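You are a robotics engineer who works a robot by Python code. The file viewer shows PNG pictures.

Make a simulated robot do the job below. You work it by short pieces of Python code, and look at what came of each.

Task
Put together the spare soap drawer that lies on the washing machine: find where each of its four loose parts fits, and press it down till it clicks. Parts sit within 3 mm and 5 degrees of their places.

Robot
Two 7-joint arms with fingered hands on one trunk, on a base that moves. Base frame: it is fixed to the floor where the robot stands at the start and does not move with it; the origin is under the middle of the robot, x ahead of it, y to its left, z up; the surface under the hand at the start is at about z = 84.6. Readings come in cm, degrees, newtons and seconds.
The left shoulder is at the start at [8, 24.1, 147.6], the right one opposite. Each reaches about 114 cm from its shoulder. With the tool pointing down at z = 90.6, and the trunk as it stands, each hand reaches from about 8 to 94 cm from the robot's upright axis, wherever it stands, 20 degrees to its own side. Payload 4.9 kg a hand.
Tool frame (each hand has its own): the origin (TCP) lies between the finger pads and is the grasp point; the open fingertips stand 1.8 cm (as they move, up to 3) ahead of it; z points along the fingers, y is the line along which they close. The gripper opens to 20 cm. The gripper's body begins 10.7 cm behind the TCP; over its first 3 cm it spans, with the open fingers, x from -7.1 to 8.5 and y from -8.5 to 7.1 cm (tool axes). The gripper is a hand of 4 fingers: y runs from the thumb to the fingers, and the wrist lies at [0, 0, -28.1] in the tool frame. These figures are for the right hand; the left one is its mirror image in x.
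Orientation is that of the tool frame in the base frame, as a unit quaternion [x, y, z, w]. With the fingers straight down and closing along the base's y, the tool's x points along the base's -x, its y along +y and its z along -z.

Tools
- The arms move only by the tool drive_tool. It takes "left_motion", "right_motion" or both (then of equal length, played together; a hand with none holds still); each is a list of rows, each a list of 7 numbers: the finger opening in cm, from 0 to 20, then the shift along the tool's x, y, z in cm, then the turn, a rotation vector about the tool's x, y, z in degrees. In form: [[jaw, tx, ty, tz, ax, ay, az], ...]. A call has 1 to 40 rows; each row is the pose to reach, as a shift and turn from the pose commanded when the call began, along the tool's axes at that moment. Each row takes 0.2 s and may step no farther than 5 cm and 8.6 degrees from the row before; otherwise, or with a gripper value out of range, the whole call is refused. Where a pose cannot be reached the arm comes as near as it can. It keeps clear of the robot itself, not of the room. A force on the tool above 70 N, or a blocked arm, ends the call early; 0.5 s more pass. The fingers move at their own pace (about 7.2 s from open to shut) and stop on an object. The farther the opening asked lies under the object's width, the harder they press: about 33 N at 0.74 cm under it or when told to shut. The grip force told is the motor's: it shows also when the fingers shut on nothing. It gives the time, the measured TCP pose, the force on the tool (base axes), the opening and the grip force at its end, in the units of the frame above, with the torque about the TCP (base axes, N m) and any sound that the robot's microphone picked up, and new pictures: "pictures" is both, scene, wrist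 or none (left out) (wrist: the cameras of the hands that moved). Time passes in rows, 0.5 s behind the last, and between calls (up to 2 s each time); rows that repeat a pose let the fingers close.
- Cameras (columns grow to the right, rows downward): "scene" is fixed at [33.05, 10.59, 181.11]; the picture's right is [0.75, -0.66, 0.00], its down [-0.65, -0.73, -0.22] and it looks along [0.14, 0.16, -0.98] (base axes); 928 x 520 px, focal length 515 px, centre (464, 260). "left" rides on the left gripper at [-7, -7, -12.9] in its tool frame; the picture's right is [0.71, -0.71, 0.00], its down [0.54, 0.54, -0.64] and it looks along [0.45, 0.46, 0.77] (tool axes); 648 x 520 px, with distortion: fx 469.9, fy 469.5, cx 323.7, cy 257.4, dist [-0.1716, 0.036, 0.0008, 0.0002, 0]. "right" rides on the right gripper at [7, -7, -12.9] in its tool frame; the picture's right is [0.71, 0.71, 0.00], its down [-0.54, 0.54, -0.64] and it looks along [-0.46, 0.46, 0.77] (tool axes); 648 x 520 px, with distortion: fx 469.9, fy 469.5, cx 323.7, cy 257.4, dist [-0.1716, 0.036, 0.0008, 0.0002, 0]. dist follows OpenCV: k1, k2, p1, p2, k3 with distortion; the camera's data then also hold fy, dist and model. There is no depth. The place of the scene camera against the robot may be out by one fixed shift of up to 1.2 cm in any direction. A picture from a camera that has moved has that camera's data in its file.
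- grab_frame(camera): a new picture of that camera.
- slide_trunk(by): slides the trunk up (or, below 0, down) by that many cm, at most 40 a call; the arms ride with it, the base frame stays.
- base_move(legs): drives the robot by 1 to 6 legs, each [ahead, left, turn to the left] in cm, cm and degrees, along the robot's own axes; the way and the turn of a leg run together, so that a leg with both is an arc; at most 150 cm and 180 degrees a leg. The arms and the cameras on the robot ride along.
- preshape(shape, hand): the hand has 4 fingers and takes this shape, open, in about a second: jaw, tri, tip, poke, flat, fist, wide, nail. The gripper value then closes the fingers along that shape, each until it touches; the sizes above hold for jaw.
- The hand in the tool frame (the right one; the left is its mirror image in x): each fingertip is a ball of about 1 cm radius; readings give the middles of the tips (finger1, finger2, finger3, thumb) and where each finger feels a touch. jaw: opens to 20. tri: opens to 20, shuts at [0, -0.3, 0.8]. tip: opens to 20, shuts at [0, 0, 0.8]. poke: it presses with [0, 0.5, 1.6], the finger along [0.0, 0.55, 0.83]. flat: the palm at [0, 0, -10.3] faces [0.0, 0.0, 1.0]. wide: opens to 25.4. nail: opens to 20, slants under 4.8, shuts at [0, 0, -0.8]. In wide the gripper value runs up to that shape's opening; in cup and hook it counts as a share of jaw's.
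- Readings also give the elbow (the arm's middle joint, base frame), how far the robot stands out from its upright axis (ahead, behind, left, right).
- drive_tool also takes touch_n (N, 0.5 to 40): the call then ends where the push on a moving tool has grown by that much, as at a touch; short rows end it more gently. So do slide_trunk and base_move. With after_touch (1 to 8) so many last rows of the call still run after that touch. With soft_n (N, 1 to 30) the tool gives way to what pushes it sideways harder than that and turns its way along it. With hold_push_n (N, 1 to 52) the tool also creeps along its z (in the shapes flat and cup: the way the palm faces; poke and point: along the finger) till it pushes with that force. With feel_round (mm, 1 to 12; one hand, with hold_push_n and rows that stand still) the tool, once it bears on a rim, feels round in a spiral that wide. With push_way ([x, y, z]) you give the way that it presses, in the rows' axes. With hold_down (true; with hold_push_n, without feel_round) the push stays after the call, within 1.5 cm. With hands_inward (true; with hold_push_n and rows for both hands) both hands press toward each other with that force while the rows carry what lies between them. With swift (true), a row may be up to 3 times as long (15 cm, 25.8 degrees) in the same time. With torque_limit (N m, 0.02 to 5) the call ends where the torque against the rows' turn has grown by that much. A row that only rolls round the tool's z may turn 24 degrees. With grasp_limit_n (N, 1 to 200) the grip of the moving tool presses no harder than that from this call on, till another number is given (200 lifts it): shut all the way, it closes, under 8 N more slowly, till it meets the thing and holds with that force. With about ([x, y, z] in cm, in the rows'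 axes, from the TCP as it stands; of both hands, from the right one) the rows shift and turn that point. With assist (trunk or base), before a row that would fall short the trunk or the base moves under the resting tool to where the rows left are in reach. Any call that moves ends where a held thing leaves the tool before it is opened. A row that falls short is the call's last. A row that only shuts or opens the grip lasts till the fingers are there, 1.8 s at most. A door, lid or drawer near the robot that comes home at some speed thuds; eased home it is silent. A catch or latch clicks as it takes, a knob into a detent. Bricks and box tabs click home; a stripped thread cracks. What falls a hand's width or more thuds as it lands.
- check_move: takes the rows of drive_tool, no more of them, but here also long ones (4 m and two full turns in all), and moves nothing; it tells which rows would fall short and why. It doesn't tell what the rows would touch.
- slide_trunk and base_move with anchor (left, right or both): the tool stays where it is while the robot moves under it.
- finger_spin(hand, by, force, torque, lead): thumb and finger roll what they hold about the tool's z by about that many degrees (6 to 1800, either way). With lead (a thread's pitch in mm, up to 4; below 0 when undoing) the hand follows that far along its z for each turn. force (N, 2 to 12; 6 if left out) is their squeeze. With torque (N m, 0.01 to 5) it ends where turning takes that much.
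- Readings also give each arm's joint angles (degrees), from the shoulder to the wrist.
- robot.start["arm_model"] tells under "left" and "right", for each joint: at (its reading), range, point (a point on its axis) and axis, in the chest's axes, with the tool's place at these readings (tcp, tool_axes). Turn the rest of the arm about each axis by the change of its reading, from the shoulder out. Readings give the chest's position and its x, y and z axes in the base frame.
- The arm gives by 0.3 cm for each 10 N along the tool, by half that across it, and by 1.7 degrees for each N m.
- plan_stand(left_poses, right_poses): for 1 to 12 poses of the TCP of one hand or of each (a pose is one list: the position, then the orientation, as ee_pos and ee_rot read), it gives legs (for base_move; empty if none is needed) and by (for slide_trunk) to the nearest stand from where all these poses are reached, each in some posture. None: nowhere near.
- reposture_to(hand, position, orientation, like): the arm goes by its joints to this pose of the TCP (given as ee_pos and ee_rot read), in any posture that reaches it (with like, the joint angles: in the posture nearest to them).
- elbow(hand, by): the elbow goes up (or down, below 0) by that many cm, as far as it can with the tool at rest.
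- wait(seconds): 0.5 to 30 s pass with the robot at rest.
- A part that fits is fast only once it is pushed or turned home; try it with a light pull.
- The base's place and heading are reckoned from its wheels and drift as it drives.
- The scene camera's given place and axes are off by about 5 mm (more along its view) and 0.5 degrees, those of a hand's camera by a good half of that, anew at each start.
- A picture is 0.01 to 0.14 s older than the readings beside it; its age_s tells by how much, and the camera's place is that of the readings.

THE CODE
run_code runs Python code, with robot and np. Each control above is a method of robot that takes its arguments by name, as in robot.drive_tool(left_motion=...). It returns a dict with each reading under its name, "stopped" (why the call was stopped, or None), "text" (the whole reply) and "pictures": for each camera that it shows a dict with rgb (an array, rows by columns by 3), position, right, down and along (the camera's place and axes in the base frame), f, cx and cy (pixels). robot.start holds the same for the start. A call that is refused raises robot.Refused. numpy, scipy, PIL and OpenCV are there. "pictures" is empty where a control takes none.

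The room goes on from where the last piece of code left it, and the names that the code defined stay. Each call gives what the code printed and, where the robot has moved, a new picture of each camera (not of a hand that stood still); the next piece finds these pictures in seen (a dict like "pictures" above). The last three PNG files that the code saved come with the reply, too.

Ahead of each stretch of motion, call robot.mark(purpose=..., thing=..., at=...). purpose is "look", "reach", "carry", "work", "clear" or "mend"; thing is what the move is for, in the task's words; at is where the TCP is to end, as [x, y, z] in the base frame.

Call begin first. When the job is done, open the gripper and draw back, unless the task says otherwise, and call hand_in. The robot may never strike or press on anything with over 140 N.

Request:
begin()

```text
The code runs in /workdir/runs/start0.
time_s: 0.0
left_ee_pos: [43.57, 39.66, 119.01]
left_ee_rot: [0.0, 1.0, -0.002, -0.001]
left_contact_force: [-0.1, 0.1, -0.3]
left_wrist_torque: [0.01, 0.04, 0.01]
left_grip_width: 19.99
left_gripper_force: 0.1
left_shape: jaw
left_fingertips: [[-10.92, 0.01, 0.77], [-0.05, 10.99, 0.85], [11.01, 0.05, 0.78], [-0.05, -10.92, 0.7]]
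left_joint angles: [-94.2, -66.3, 101.6, 138.8, 81.8, -115.0, 138.7]
left_elbow: [15.06, 65.04, 130.3]
right_ee_pos: [64.73, -2.88, 115.18]
right_ee_rot: [0.0, 1.0, -0.002, -0.002]
right_contact_force: [0.4, -0.2, 0.2]
right_wrist_torque: [0.03, 0.0, 0.0]
right_grip_width: 19.99
right_gripper_force: 0.0
right_shape: jaw
right_fingertips: [[10.87, 0.01, 0.74], [0.03, 10.9, 0.74], [-10.89, 0.06, 0.84], [-0.01, -11.04, 0.81]]
right_joint angles: [23.7, 61.0, -67.7, 102.7, 63.5, -115.4, -23.0]
right_elbow: [45.96, -36.64, 127.51]
trunk travel left (down, up): [-49.4, 34.6]
robot x, y, heading: [0.08, 0.08, 0.0]
stands out: [76.8, 30.0, 74.4, 44.7]
chest position: [0.56, 0.23, 147.63]
chest axes: [[1.0, 0.0, -0.0039], [0.0, 1.0, -0.0016], [0.0039, 0.0016, 1.0]]
at 0 s; pictures: scene, right, left
```

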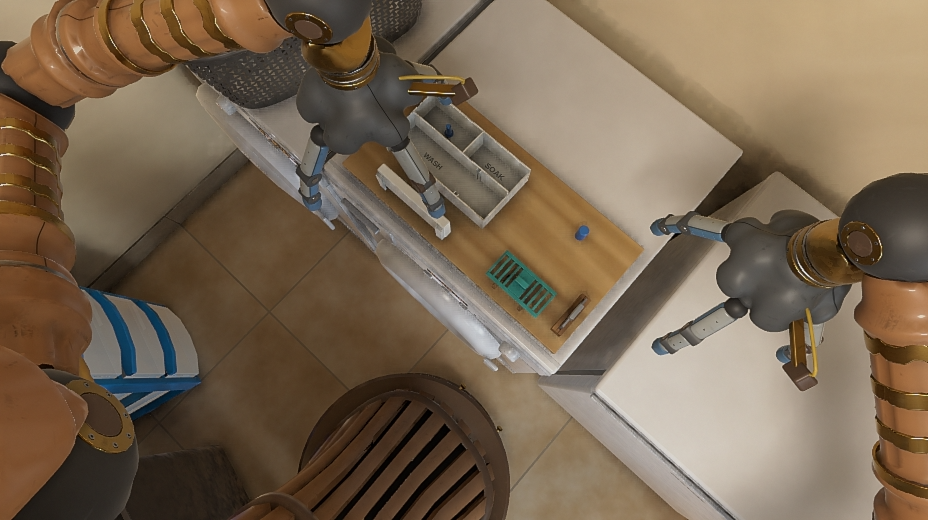

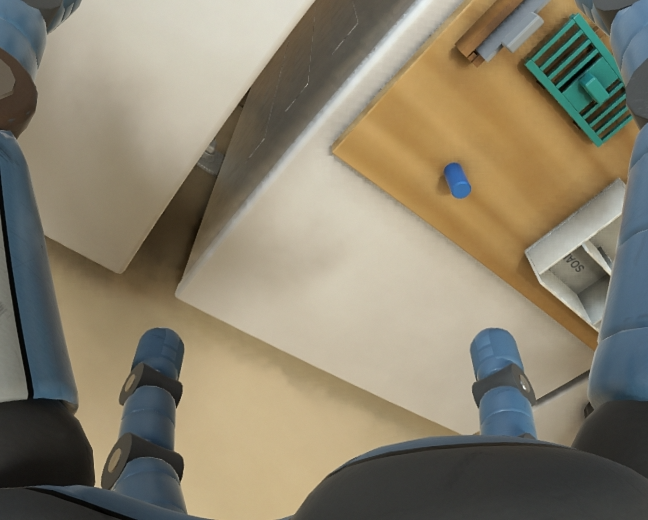

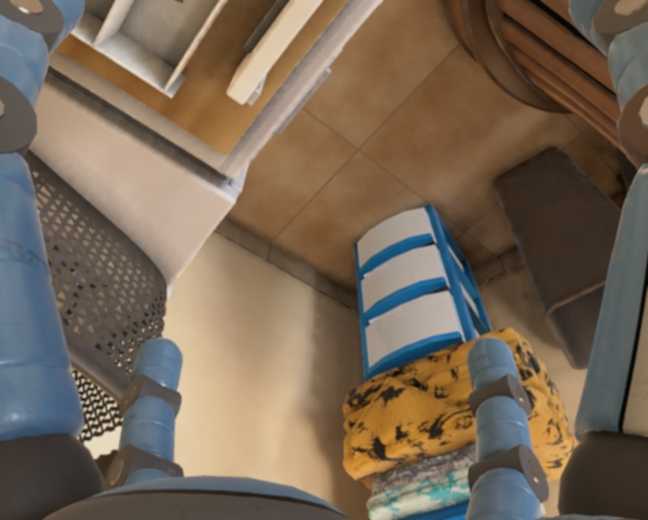

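```python
from PIL import Image
import cv2, json
print(robot.start.keys())
P=robot.start['pictures']
for k,v in P.items():
    print(k,{a:(b if a!='rgb' else b.shape) for a,b in v.items()})
print(robot.start['arm_model'])
def crop(p,box,s,name):
    im=Image.fromarray(p['rgb'] if isinstance(p,dict) else p).crop(box); im=im.resize((int(im.width*s),int(im.height*s)),Image.LANCZOS); im.save(name)
crop(P['scene'],(350,70,560,260),5,'a.png')
crop(P['scene'],(460,200,660,360),5,'b.png')
crop(P['right'],(420,0,648,340),3.3,'c.png')
```

```text
dict_keys(['stopped', 'text', 'time_s', 'left_ee_pos', 'left_ee_rot', 'left_contact_force', 'left_wrist_torque', 'left_grip_width', 'left_gripper_force', 'left_shape', 'left_fingertips', 'left_joint angles', 'left_elbow', 'right_ee_pos', 'right_ee_rot', 'right_contact_force', 'right_wrist_torque', 'right_grip_width', 'right_gripper_force', 'right_shape', 'right_fingertips', 'right_joint angles', 'right_elbow', 'trunk travel left (down, up)', 'robot x, y, heading', 'stands out', 'chest position', 'chest axes', 'pictures', 'arm_model'])
scene {'position': array([ 33.05,  10.59, 181.11]), 'right': array([ 0.7488, -0.6628,  0.    ]), 'down': array([-0.6473, -0.7312, -0.2151]), 'along': array([ 0.1426,  0.1611, -0.9766]), 'f': 515.4, 'cx': 464.0, 'cy': 260.0, 'age_s': 0.019, 'rgb': (520, 928, 3)}
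right {'position': array([ 57.82,  -9.69, 128.02]), 'right': array([-0.7067,  0.7075,  0.0016]), 'down': array([0.5429, 0.5409, 0.6424]), 'along': array([ 0.4536,  0.4549, -0.7664]), 'f': 469.9, 'cx': 323.7, 'cy': 257.4, 'fy': 469.5, 'dist': array([-0.1716,  0.036 ,  0.0008,  0.0002,  0.    ]), 'model': 'radial', 'age_s': 0.019, 'rgb': (520, 648, 3)}
left {'position': array([ 50.45,  32.56, 131.83]), 'right': array([-0.7066, -0.7077,  0.002 ]), 'down': array([-0.5414,  0.5425,  0.6423]), 'along': array([-0.4556,  0.4527, -0.7664]), 'f': 469.9, 'cx': 323.7, 'cy': 257.4, 'fy': 469.5, 'dist': array([-0.1716,  0.036 ,  0.0008,  0.0002,  0.    ]), 'model': 'radial', 'age_s': 0.039, 'rgb': (520, 648, 3)}
{'left': {'at': [-94.22, -66.33, 101.6, 138.76, 81.84, -114.97, 138.7], 'range': [[-107.0, 107.0], [-66.0, 124.0], [-147.0, 147.0], [2.0, 147.0], [-164.0, 164.0], [-115.0, 115.0], [-172.0, 172.0]], 'point': [[7.38, 23.84, 11.11], [7.42, 23.86, 0.08], [8.35, 36.12, -5.28], [14.57, 64.77, -17.01], [25.69, 58.28, -11.91], [42.4, 39.14, 0.01], [42.45, 39.16, -6.99]], 'axis': [[-0.0039, -0.0016, 1.0], [-0.9973, 0.0736, -0.0038], [-0.0689, -0.914, 0.3997], [0.1752, -0.4055, -0.8971], [-0.5956, 0.6819, -0.4246], [-0.7511, -0.6601, -0.0064], [-0.0066, -0.0022, 1.0]], 'slides': [False, False, False, False, False, False, False], 'tcp': [42.59, 39.2, -28.06], 'tool_axes': [[-1.0, -0.0002, -0.0066], [-0.0002, 1.0, 0.0022], [0.0066, 0.0022, -1.0]]}, 'right': {'at': [23.73, 60.96, -67.68, 102.74, 63.5, -115.44, -22.98], 'range': [[-107.0, 107.0], [-66.0, 124.0], [-147.0, 147.0], [2.0, 147.0], [-164.0, 164.0], [-115.0, 115.0], [-172.0, 172.0]], 'point': [[7.38, -24.35, 11.04], [7.42, -24.33, 0.01], [18.19, -29.04, -6.47], [45.54, -36.83, -20.2], [53.89, -26.57, -16.11], [63.7, -3.26, -3.94],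 [63.75, -3.25, -10.94]], 'axis': [[0.0039, 0.0016, -1.0], [-0.4025, -0.9154, -0.003], [0.8022, -0.3511, -0.4828], [0.255, -0.5297, 0.8089], [0.3496, 0.8305, 0.4336], [0.9206, -0.3905, 0.0056], [0.0069, 0.002, -1.0]], 'slides': [False, False, False, False, False, False, False], 'tcp': [63.89, -3.21, -32.01], 'tool_axes': [[-1.0, 0.0001, -0.0069], [0.0001, 1.0, 0.002], [0.0069, 0.002, -1.0]]}}
at 0 s; pictures: a.png, b.png, c.png
```

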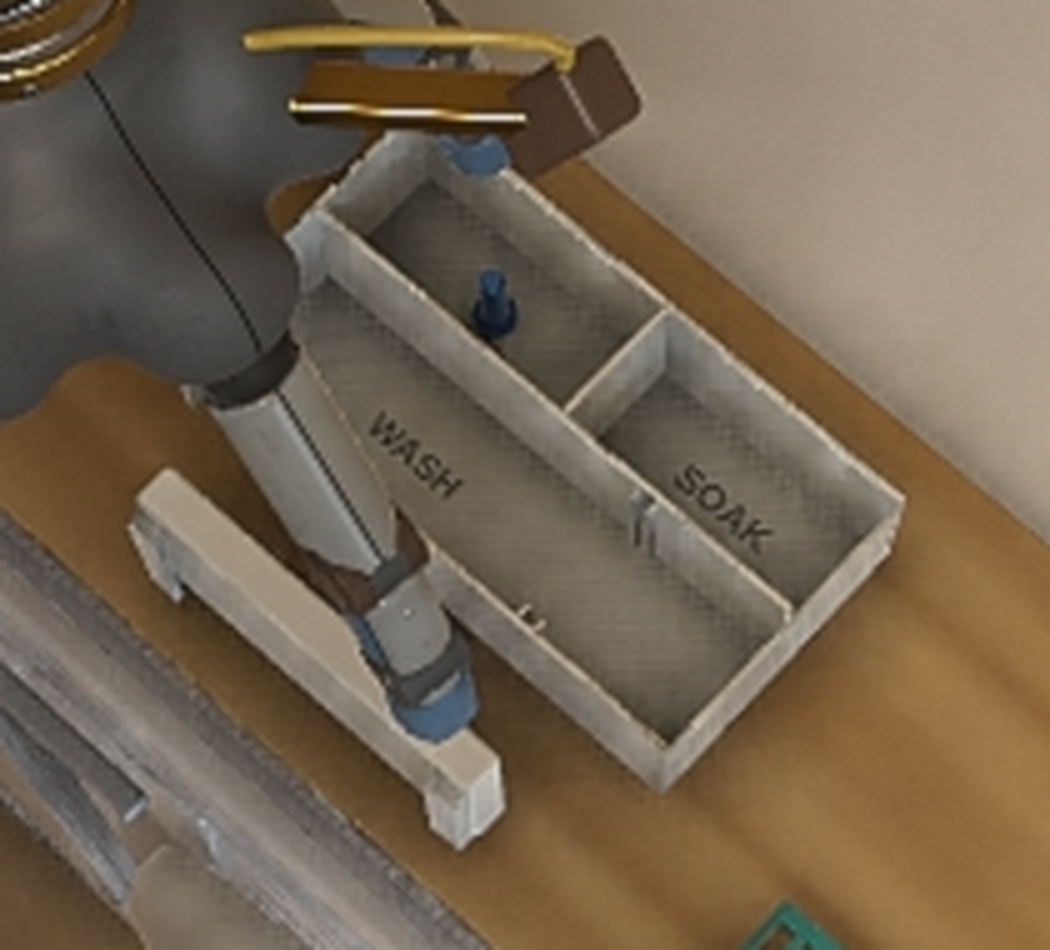

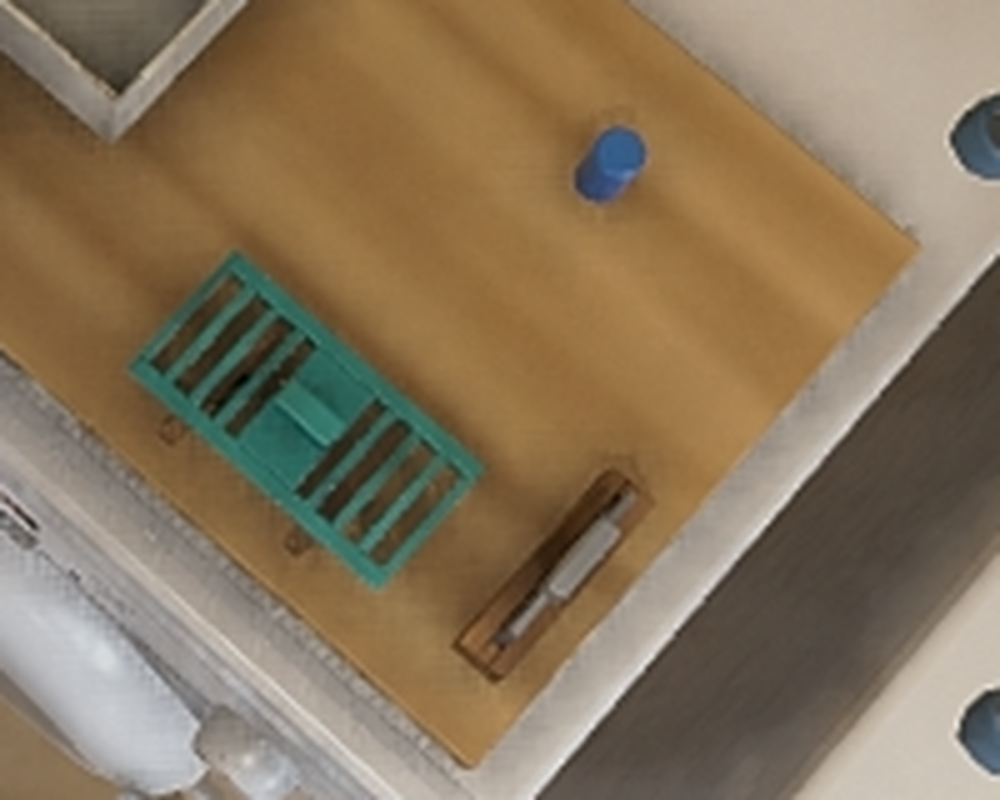

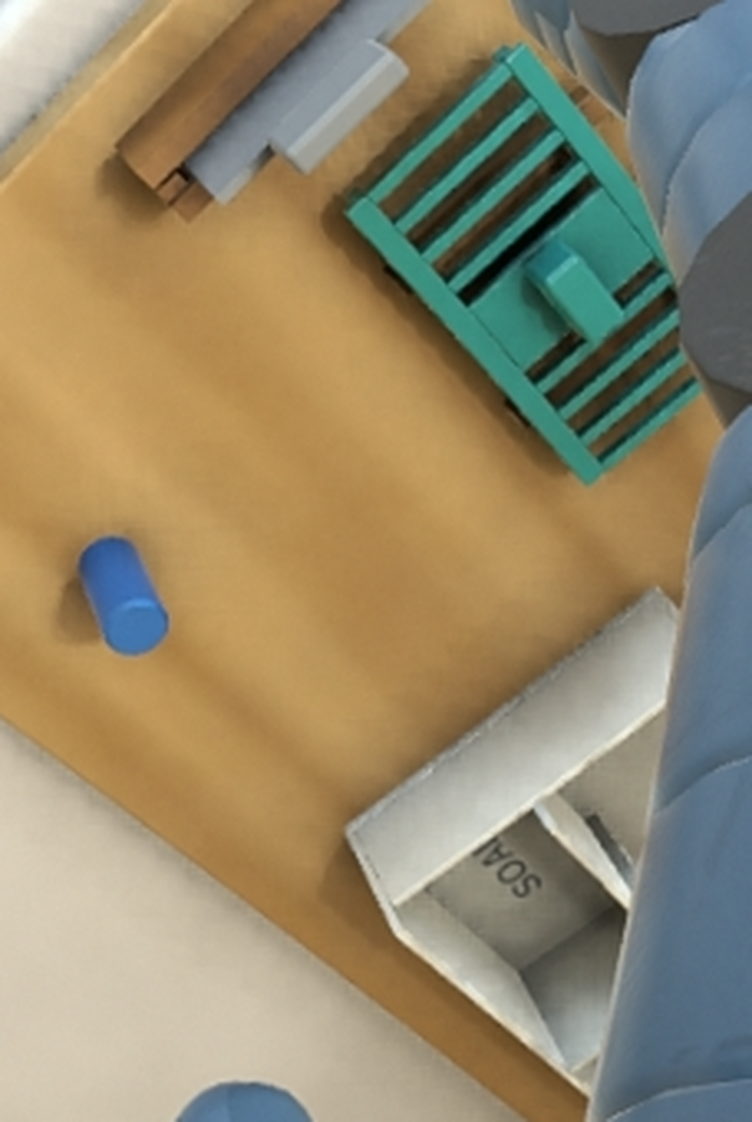

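```python
from scipy.spatial.transform import Rotation as Rot
from scipy.optimize import least_squares
from PIL import ImageDraw
np.set_printoptions(precision=2,suppress=True,linewidth=160)
def Kof(p): return np.array([[p['f'],0,p['cx']],[0,p.get('fy',p['f']),p['cy']],[0,0,1.]])
def Dof(p): return np.array(p.get('dist',np.zeros(5)),float)
def Rof(p): return np.array([p['right'],p['down'],p['along']],float)
def proj(p,X):
    X=np.atleast_2d(np.array(X,float)); c=(X-p['position'])@Rof(p).T
    x=c[:,0]/c[:,2]; y=c[:,1]/c[:,2]; k1,k2,p1,p2,k3=Dof(p); r2=x*x+y*y
    s=1+k1*r2+k2*r2*r2+k3*r2**3
    xd=x*s+2*p1*x*y+p2*(r2+2*x*x); yd=y*s+p1*(r2+2*y*y)+2*p2*x*y
    K=Kof(p); return np.stack([K[0,0]*xd+K[0,2],K[1,1]*yd+K[1,2]],1)
def ray(p,uv):
    n=cv2.undistortPointsIter(np.array(uv,float).reshape(1,1,2),Kof(p),Dof(p),None,None,(3,100,1e-9)).ravel()
    d=np.array([n[0],n[1],1.])@Rof(p); return d/np.linalg.norm(d)
def onz(p,uv,z):
    d=ray(p,uv); return p['position']+d*(z-p['position'][2])/d[2]
def tri(obs):
    A=np.zeros((3,3));b=np.zeros(3)
    for p,uv in obs:
        d=ray(p,uv);M=np.eye(3)-np.outer(d,d);A+=M;b+=M@p['position']
    X=np.linalg.solve(A,b)
    return X,[np.round(proj(p,X)[0]-uv,1) for p,uv in obs]
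def avg(cam,n=6):
    fs=[robot.grab_frame(camera=cam)['pictures'][cam] for _ in range(n)]
    p=dict(fs[-1]); p['rgb']=np.clip(np.mean([f['rgb'].astype(float) for f in fs],0)+.5,0,255).astype(np.uint8); return p
def zoom(p,box,s,name,step=10,pts=None,lines=None,gamma=1.0):
    a=p['rgb']
    if gamma!=1: a=(255*(a/255.)**gamma).astype(np.uint8)
    im=Image.fromarray(a).crop(box); im=im.resize((int(im.width*s),int(im.height*s)),Image.BICUBIC)
    d=ImageDraw.Draw(im)
    T=lambda u,v:((u-box[0]+.5)*s,(v-box[1]+.5)*s)
    for u in range((box[0]//step+1)*step,box[2],step):
        x=T(u,0)[0]; d.line([x,0,x,6],fill=(255,255,0)); d.text((x-8,8),str(u),fill=(255,255,0))
        for v in range((box[1]//step+1)*step,box[3],step):
            y=T(0,v)[1]; d.ellipse([x-.7,y-.7,x+.7,y+.7],fill=(255,255,0))
    for v in range((box[1]//step+1)*step,box[3],step):
        y=T(0,v)[1]; d.line([0,y,6,y],fill=(255,255,0)); d.text((8,y-5),str(v),fill=(255,255,0))
    if pts is not None:
        for u,v in proj(p,pts):
            x,y=T(u,v); d.ellipse([x-2.5,y-2.5,x+2.5,y+2.5],outline=(255,0,0))
    if lines is not None:
        for A,B in lines:
            q=proj(p,np.linspace(A,B,12)); d.line([T(*w) for w in q],fill=(255,0,0),width=1)
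    im.save(name)
def ortho(p,z,xr,yr,s,name):
    xs=np.arange(xr[1],xr[0],-1/s); ys=np.arange(yr[1],yr[0],-1/s)
    X,Y=np.meshgrid(xs,ys,indexing='ij'); uv=proj(p,np.stack([X.ravel(),Y.ravel(),np.full(X.size,z)],1)).astype(np.float32)
    im=Image.fromarray(cv2.remap(p['rgb'],uv[:,0].reshape(X.shape),uv[:,1].reshape(X.shape),cv2.INTER_CUBIC)); d=ImageDraw.Draw(im)
    st=5 if s<25 else 1
    for x in range(int(np.ceil(xr[0]/st))*st,int(xr[1])+1,st):
        r=(xr[1]-x)*s; d.text((2,r-5),str(x),fill=(255,255,0))
        for y in range(int(np.ceil(yr[0]/st))*st,int(yr[1])+1,st):
            c=(yr[1]-y)*s; d.ellipse([c-1,r-1,c+1,r+1],fill=(255,255,0))
    for y in range(int(np.ceil(yr[0]/st))*st,int(yr[1])+1,st): d.text(((yr[1]-y)*s-5,2),str(y),fill=(255,255,0))
    im.save(name)
r=robot.grab_frame(camera='scene'); print(r.keys(), r['text'])
S0=avg('scene');R0=avg('right');L0=avg('left')
ortho(S0,85.5,(30,75),(-8,55),18,'a.png')
zoom(S0,(360,85,545,250),6,'b.png')
zoom(L0,(40,0,400,200),3,'c.png',step=20)
```

```text
dict_keys(['stopped', 'text', 'taken', 'pictures']) taken
at 0 s; pictures: a.png, b.png, c.png
```

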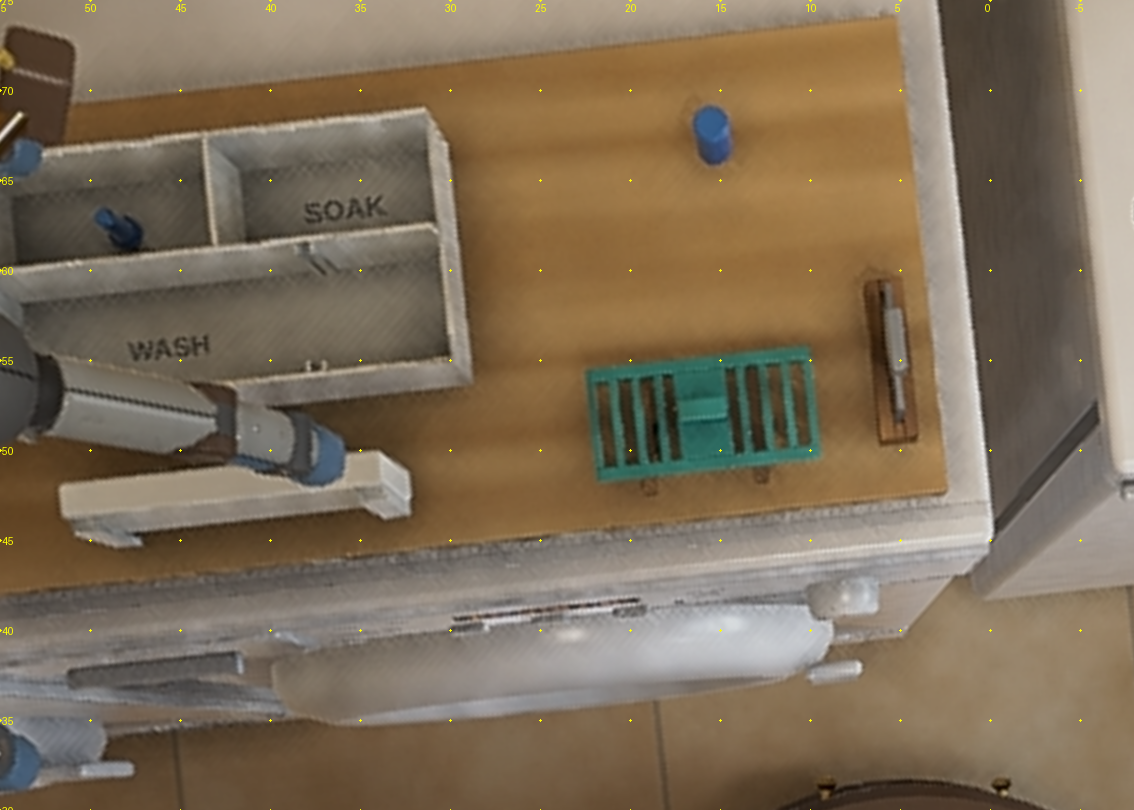

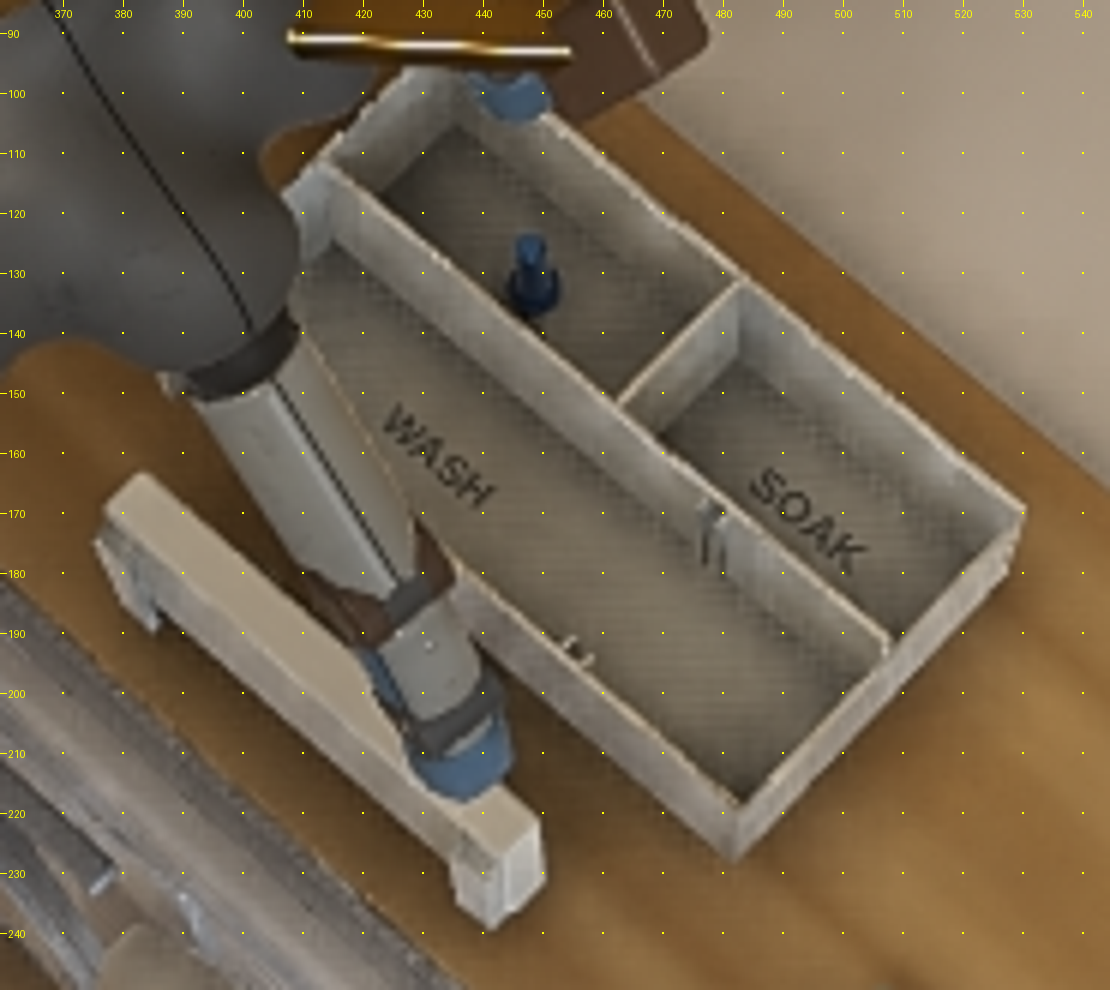

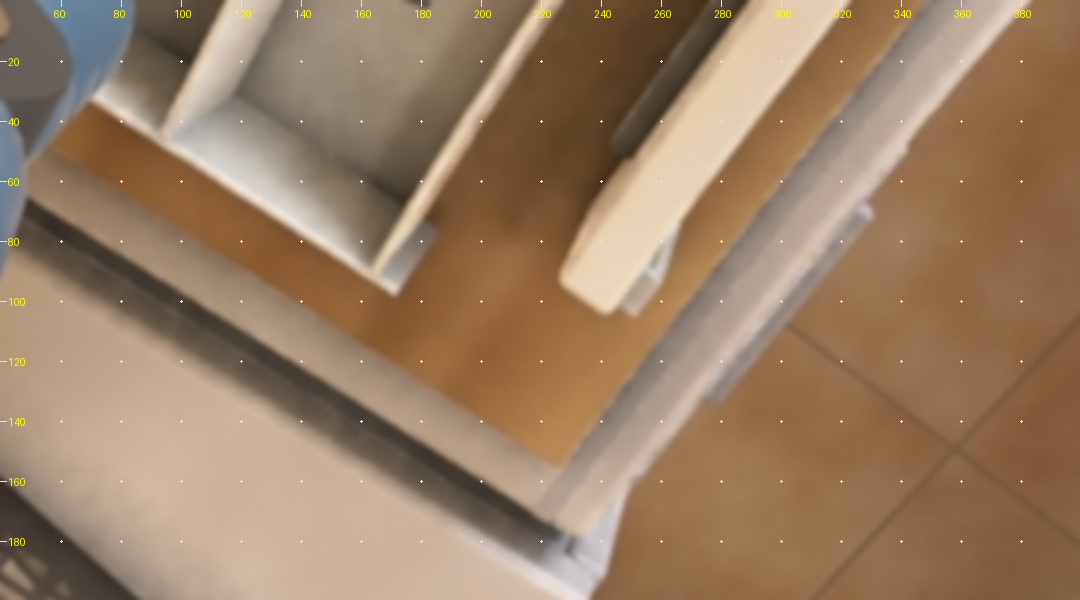

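```python
zoom(R0,(430,0,648,170),5,'a.png')
zoom(R0,(430,150,648,345),5,'b.png')
zoom(S0,(475,210,650,360),6,'c.png')
```

```text
at 0 s; pictures: a.png, b.png, c.png
```

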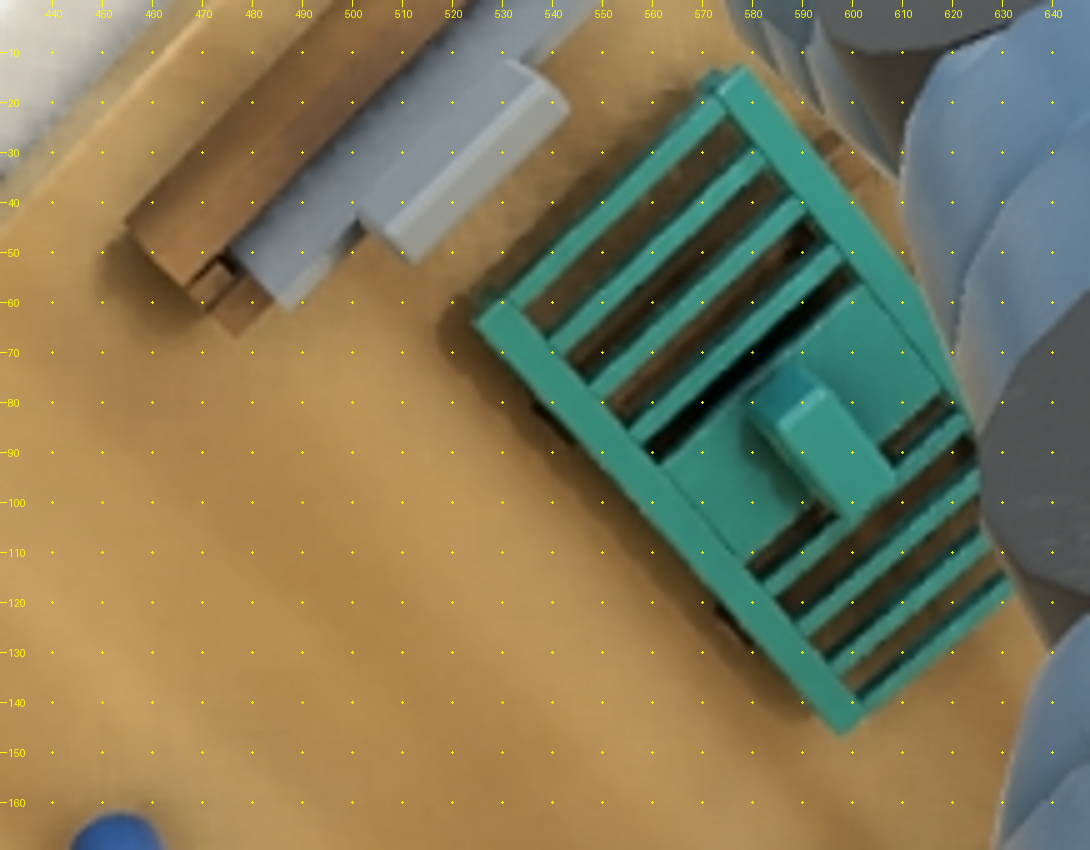

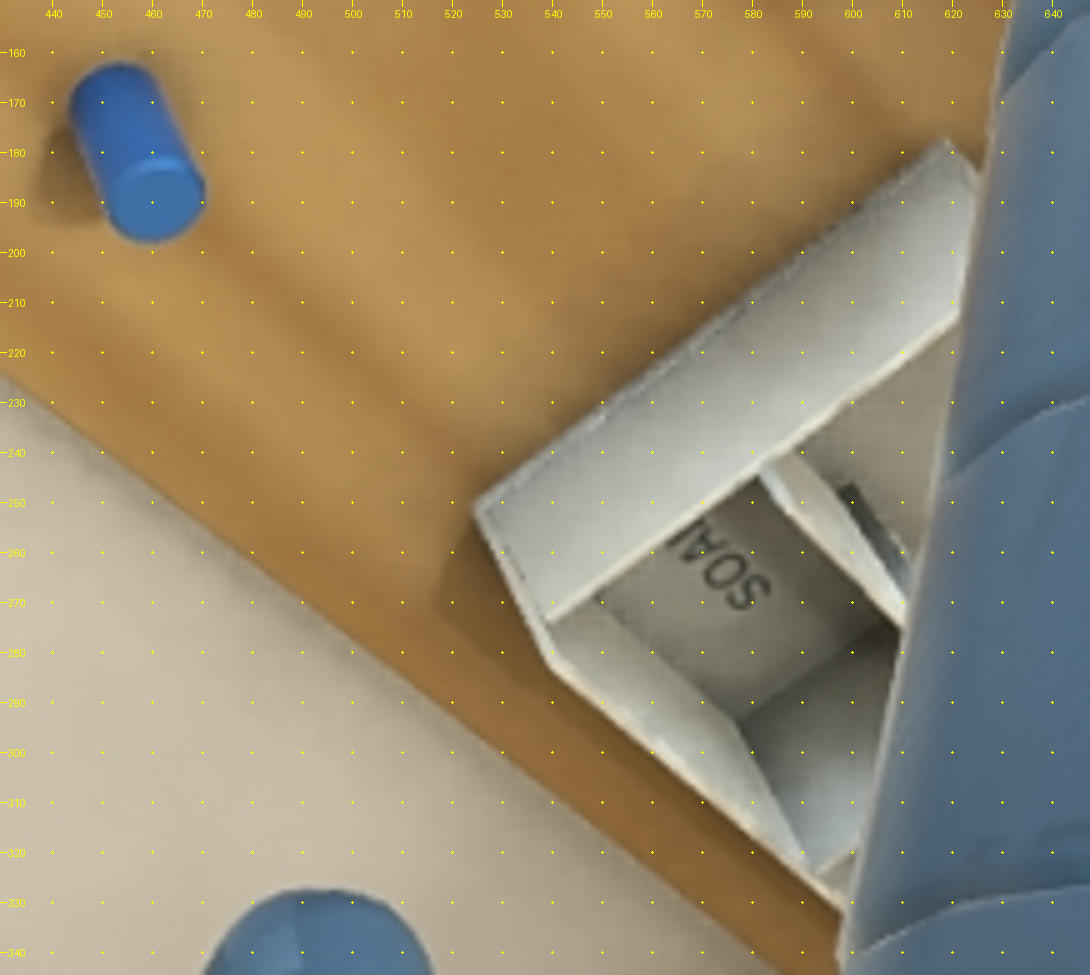

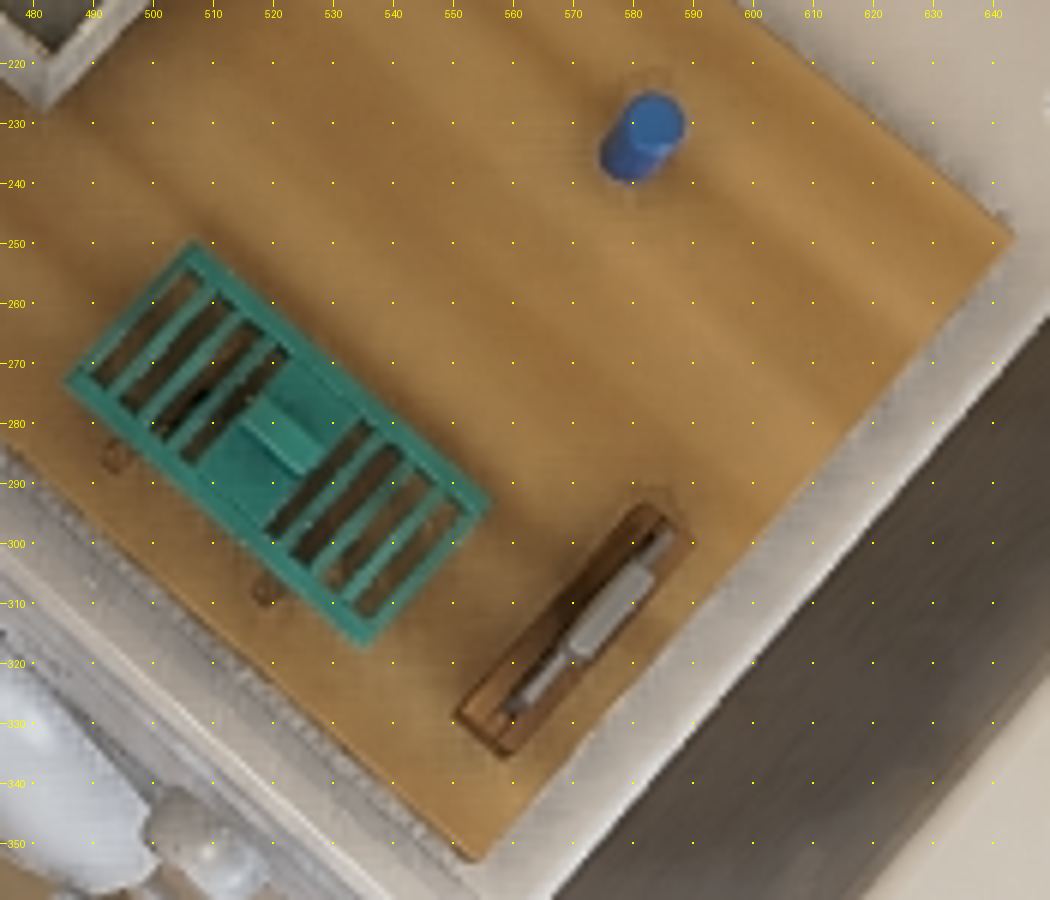

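```python
pairs={'board far right':[(S0,(643.5,249)),(R0,(331,151))],
'cap top':[(S0,(584,229.7)),(R0,(461,189.5))],
'cap bot':[(S0,(578.8,235.2)),(R0,(452.5,170))],
'grid FR':[(S0,(556.7,293.5)),(R0,(524.3,64))],
'grid FL':[(S0,(506.7,249.5)),(R0,(598,146.5))],
'grid NR':[(S0,(535.5,317.3)),(R0,(579,13.5))],
'drawer FR top':[(S0,(530.5,169.5)),(R0,(539.7,283))],
'drawer NR bot':[(S0,(482,228)),(R0,(619,177))],
'drawer FR bot':[(S0,(527,180)),(R0,(524,251))],
'drawer cross top':[(S0,(483,131.5)),(R0,(592,325))],
'div tab':[(S0,(576.3,311)),(R0,(526,34))],
'grid tab':[(S0,(522,281.8)),(R0,(597.5,91))],
'drawer mid L top':[(S0,(413.5,111.5)),(L0,(94,45))],
'panel L1':[(S0,(383.3,163.2)),(L0,(226,94))],
'panel L2':[(S0,(376.7,169.5)),(L0,(242,104.5))],
}
for k,o in pairs.items(): print(k,*tri(o))
```

```text
board far right [72.23  5.34 88.39] [array([-2. ,  2.5]), array([-3.2,  5.3])]
cap top [65.2  15.02 92.15] [array([-1.8,  2.8]), array([-3.3,  5.7])]
cap bot [65.16 15.09 88.43] [array([-1.5,  2.5]), array([-2.7,  5. ])]
grid FR [54.26  9.88 90.43] [array([-0.5,  2. ]), array([-1.5,  4.4])]
grid FL [52.97 21.68 90.16] [array([-1. ,  2.5]), array([-2.3,  4.9])]
grid NR [48.56  9.27 90.63] [array([-0.3,  1.9]), array([-1.2,  4.5])]
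drawer FR top [65.31 29.44 93.66] [array([-1.9,  2.7]), array([-3.2,  4.6])]
drawer NR bot [52.59 27.93 88.6 ] [array([-1.2,  2.8]), array([-2.6,  5. ])]
drawer FR bot [65.3  29.44 88.41] [array([-1.8,  2.7]), array([-3. ,  4.5])]
drawer cross top [63.89 40.66 93.61] [array([-1.8,  2.6]), array([-2.9,  3.9])]
div tab [53.5   5.6  95.41] [array([-0.4,  2.1]), array([-1.5,  5.3])]
grid tab [50.77 15.4  91.82] [array([-0.6,  2.2]), array([-1.8,  4.7])]
drawer mid L top [56.43 50.5  97.36] [array([0.1, 0.4]), array([-0.8,  0.5])]
panel L1 [46.46 47.37 95.63] [array([-0.2, -0.2]), array([ 0.4, -0.6])]
panel L2 [44.89 47.39 95.19] [array([-0.1, -0.1]), array([ 0.2, -0.2])]
at 0 s; pictures: none, as the robot has not moved
```

```python
ST=dict(robot.start)
def upd(r):
    for k,v in r.items():
        if k not in('pictures',): ST[k]=v
    return r
def pose(h): return np.array(ST[h+'_ee_pos'],float),Rot.from_quat(ST[h+'_ee_rot'])
DOWN=Rot.from_quat([0,1,0,0])
def RY(yaw): return Rot.from_euler('z',yaw,degrees=True)*DOWN
def yawof(R): 
    e=(R*DOWN.inv()).as_euler('zyx',degrees=True); return e
def rows_path(h,wps,jaw0,vmax=3.0,wmax=7.5,p0=None,R0_=None,ease=True,rnd=0):
    # wps: list of (pos,Rot,jaw); one flowing path through them
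    p,R=pose(h)
    if p0 is not None: p=np.array(p0,float)
    if R0_ is not None: R=R0_
    V=[np.r_[jaw0,0,0,0,0,0,0]]
    for q,Q,j in wps: V.append(np.r_[j,R.inv().apply(np.array(q,float)-p),(R.inv()*Q).as_rotvec(degrees=True)])
    V=np.array(V,float); D=np.diff(V,axis=0)
    L=np.maximum(np.maximum(np.linalg.norm(D[:,1:4],axis=1)/vmax,np.linalg.norm(D[:,4:],axis=1)/wmax),1e-3)
    s=np.r_[0,np.cumsum(L)]; T=s[-1]
    n=int(np.ceil(T))+(2 if ease and T>1.5 else 0)
    w=np.ones(n)
    if ease and T>1.5:
        w[0]=w[-1]=.35
        if n>3: w[1]=w[-2]=.75
    u=np.cumsum(w)/w.sum()*T
    f=lambda t:np.array([np.interp(t,s,V[:,k]) for k in range(7)])
    rows=[]
    for t in u:
        d=min(rnd,t,T-t)
        rows.append(np.mean([f(t+e) for e in np.linspace(-d,d,9)],0) if d>1e-6 else f(t))
    return [list(map(float,np.round(x,4))) for x in rows]
def show(r,h):
    p,R=pose(h)
    print('t',r.get('time_s'),'stopped',r['stopped'],'| pos',p,'ypr',yawof(R),'F',r.get(h+'_contact_force'),'T',r.get(h+'_wrist_torque'),'w',r.get(h+'_grip_width'),'gf',r.get(h+'_gripper_force'))
    for k in r:
        if any(w in k.lower() for w in('sound','touch','heard','mean','note','felt')): print('  ',k,r[k])
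def drive(h,rows,**kw):
    r=upd(robot.drive_tool(**{h+'_motion':rows},**kw)); show(r,h); return r
for z in (84.6,86,88):
    print(z,onz(S0,(643.5,249),z),onz(R0,(331,151),z),onz(S0,(553.5,353),z),onz(L0,(226,155),z))
for z in (92,93,95):
    print(z,onz(S0,(380,166.3),z),onz(L0,(234,99),z),onz(S0,(446.5,224.5),z))
print('basket',[onz(S0,(255,108),z) for z in(85,95)],[onz(S0,(400,38),z) for z in (85,95)],[onz(L0,(165,290),z) for z in (85,95)],[onz(L0,(40,165),z) for z in (85,95)])
rows=rows_path('left',[((46,39.5,106),RY(-85),20),((46,39.5,93),RY(-85),20)],20)
print(len(rows),robot.check_move(left_motion=rows)['text'])
print(repr(ST['left_ee_rot']),repr(ST['left_ee_pos']))
```

```text
84.6 [74.47  5.22 84.6 ] [72.95  6.58 84.6 ] [47.86  2.42 84.6 ] [40.78 57.59 84.6 ]
86 [73.87  5.29 86.  ] [72.46  6.05 86.  ] [47.65  2.54 86.  ] [41.07 56.85 86.  ]
88 [73.01  5.4  88.  ] [71.77  5.31 88.  ] [47.34  2.71 88.  ] [41.48 55.79 88.  ]
92 [46.19 48.81 92.  ] [45.25 48.8  92.  ] [48.04 32.27 92.  ]
93 [46.04 48.38 93.  ] [45.38 48.39 93.  ] [47.87 32.02 93.  ]
95 [45.75 47.52 95.  ] [45.64 47.57 95.  ] [47.53 31.54 95.  ]
basket [array([36.19, 78.53, 85.  ]), array([35.87, 71.46, 95.  ])] [array([68.76, 71.3 , 85.  ]), array([65.04, 64.98, 95.  ])] [array([34.21, 80.27, 85.  ]), array([37.68, 70.08, 95.  ])] [array([56.66, 73.9 , 85.  ]), array([55.34, 65.07, 95.  ])]
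18 every row is in reach
left fingertips at the last pose, as now bent (base frame): [[46.8, 28.4, 92.3], [56.8, 40.4, 92.3], [44.9, 50.4, 92.4], [34.9, 38.4, 92.3]]
[0.0, 1.0, -0.002, -0.001] [43.57, 39.66, 119.01]
at 0 s; pictures: scene
```

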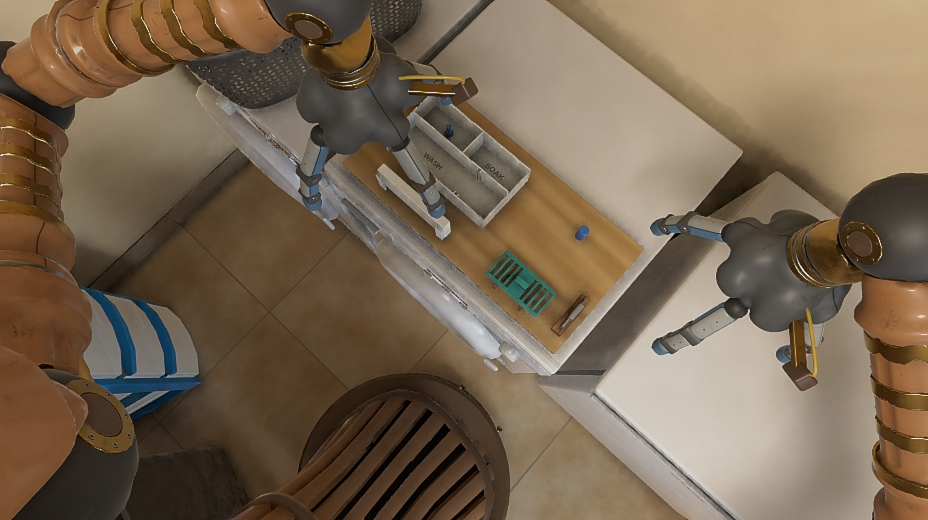

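```python
robot.mark(purpose="reach",thing="white front panel of the soap drawer",at=[46.5,39.5,95])
r=drive('left',rows_path('left',[((46,39.5,112),RY(-84),20)],20))
print(r['text'])
L1=avg('left');S1=avg('scene');L1['tcp']=pose('left');L0['tcp']=(np.array(robot.start['left_ee_pos']),Rot.from_quat(robot.start['left_ee_rot']));R0['tcp']=(np.array(robot.start['right_ee_pos']),Rot.from_quat(robot.start['right_ee_rot']))
zoom(L1,(80,0,560,360),2.5,'a.png',step=20)
```

```text
t 3.9 stopped None | pos [ 45.86  39.31 112.16] ypr [-84.    -0.08   0.09] F [-0.8, -0.2, 0.2] T [0.01, 0.01, 0.03] w 19.99 gf 0.1
time_s: 3.9
left_ee_pos: [45.86, 39.31, 112.16]
left_ee_rot: [0.669, 0.743, 0.001, 0.0]
left_contact_force: [-0.8, -0.2, 0.2]
left_wrist_torque: [0.01, 0.01, 0.03]
left_grip_width: 19.99
left_gripper_force: 0.1
left_shape: jaw
left_fingertips: [[-10.92, 0.01, 0.77], [-0.05, 10.99, 0.85], [11.01, 0.05, 0.78], [-0.05, -10.92, 0.7]]
left_joint angles: [-93.5, -63.6, 92.0, 134.8, 71.5, -109.6, 50.6]
left_elbow: [14.71, 63.97, 127.61]
right_ee_pos: [64.73, -2.92, 115.21]
right_ee_rot: [0.0, 1.0, -0.002, -0.002]
right_contact_force: [-0.1, 0.5, -0.1]
right_wrist_torque: [0.01, -0.01, 0.01]
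right_grip_width: 19.99
right_gripper_force: 0.0
right_shape: jaw
right_fingertips: [[10.87, 0.01, 0.74], [0.03, 10.9, 0.74], [-10.89, 0.06, 0.84], [-0.01, -11.04, 0.81]]
right_joint angles: [23.7, 61.0, -67.7, 102.7, 63.6, -115.5, -23.0]
right_elbow: [46.01, -36.82, 127.3]
left joints allow a turn about the tool's z of: [220.0, -120.0]
trunk travel left (down, up): [-49.4, 34.6]
robot x, y, heading: [0.08, 0.08, 0.0]
stands out: [76.8, 30.0, 73.4, 44.7]
chest position: [0.56, 0.23, 147.61]
chest axes: [[1.0, 0.0, -0.0039], [0.0, 1.0, -0.0016], [0.0039, 0.0016, 1.0]]
at 4 s; pictures: scene, left, a.png
```

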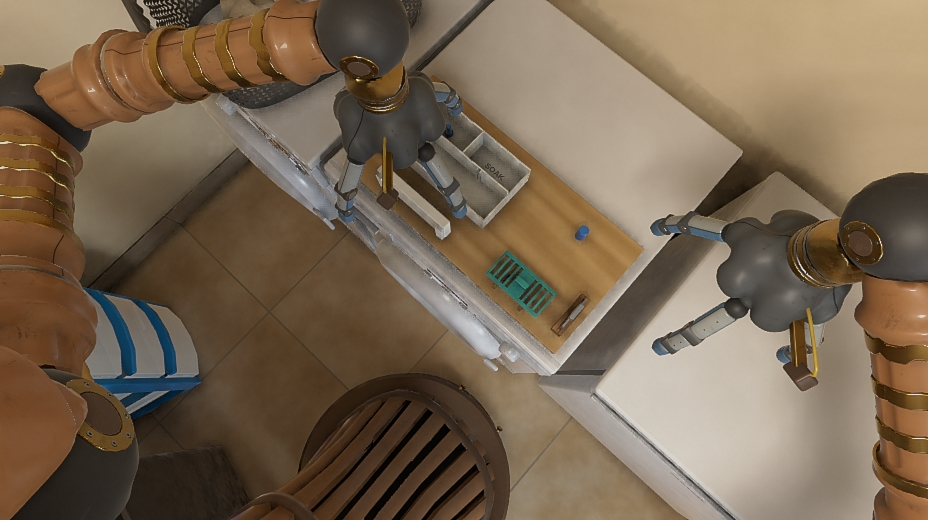

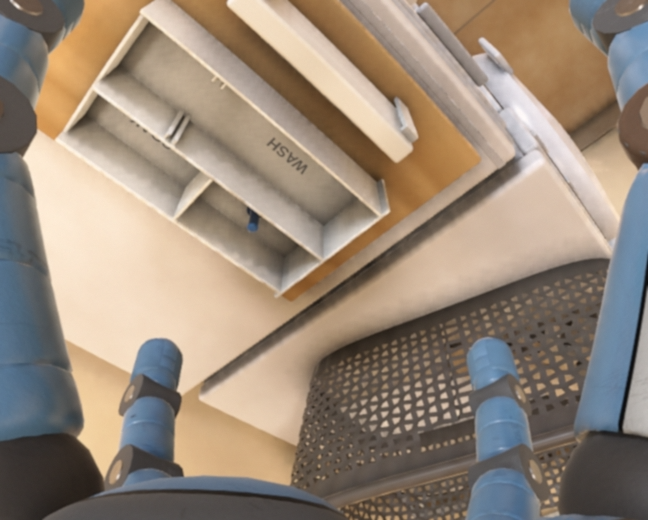

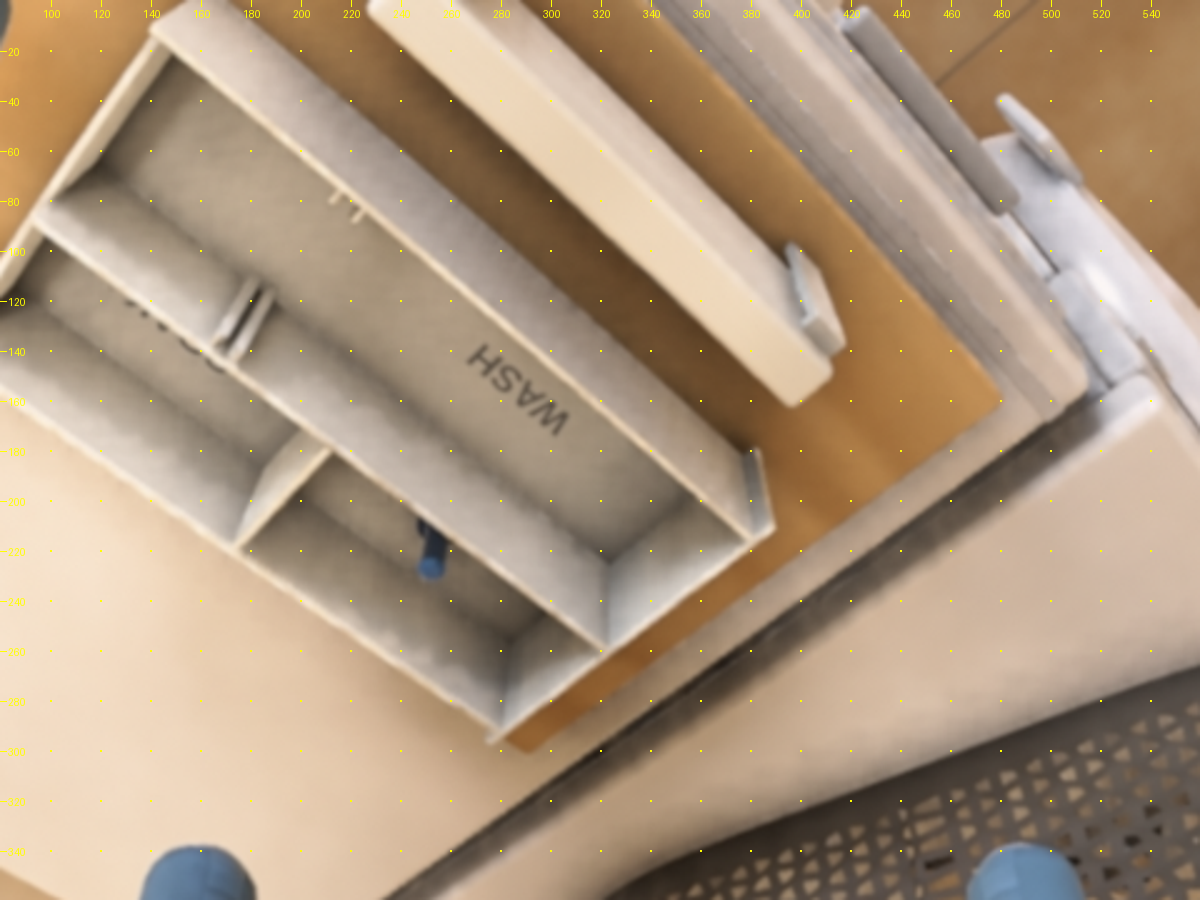

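```python
zoom(L1,(350,80,440,230),8,'a.png',gamma=1.8)
zoom(L1,(40,0,240,230),5,'b.png',gamma=1.5)
zoom(S1,(365,150,465,250),10,'c.png')
```

```text
at 4 s; pictures: a.png, b.png, c.png
```

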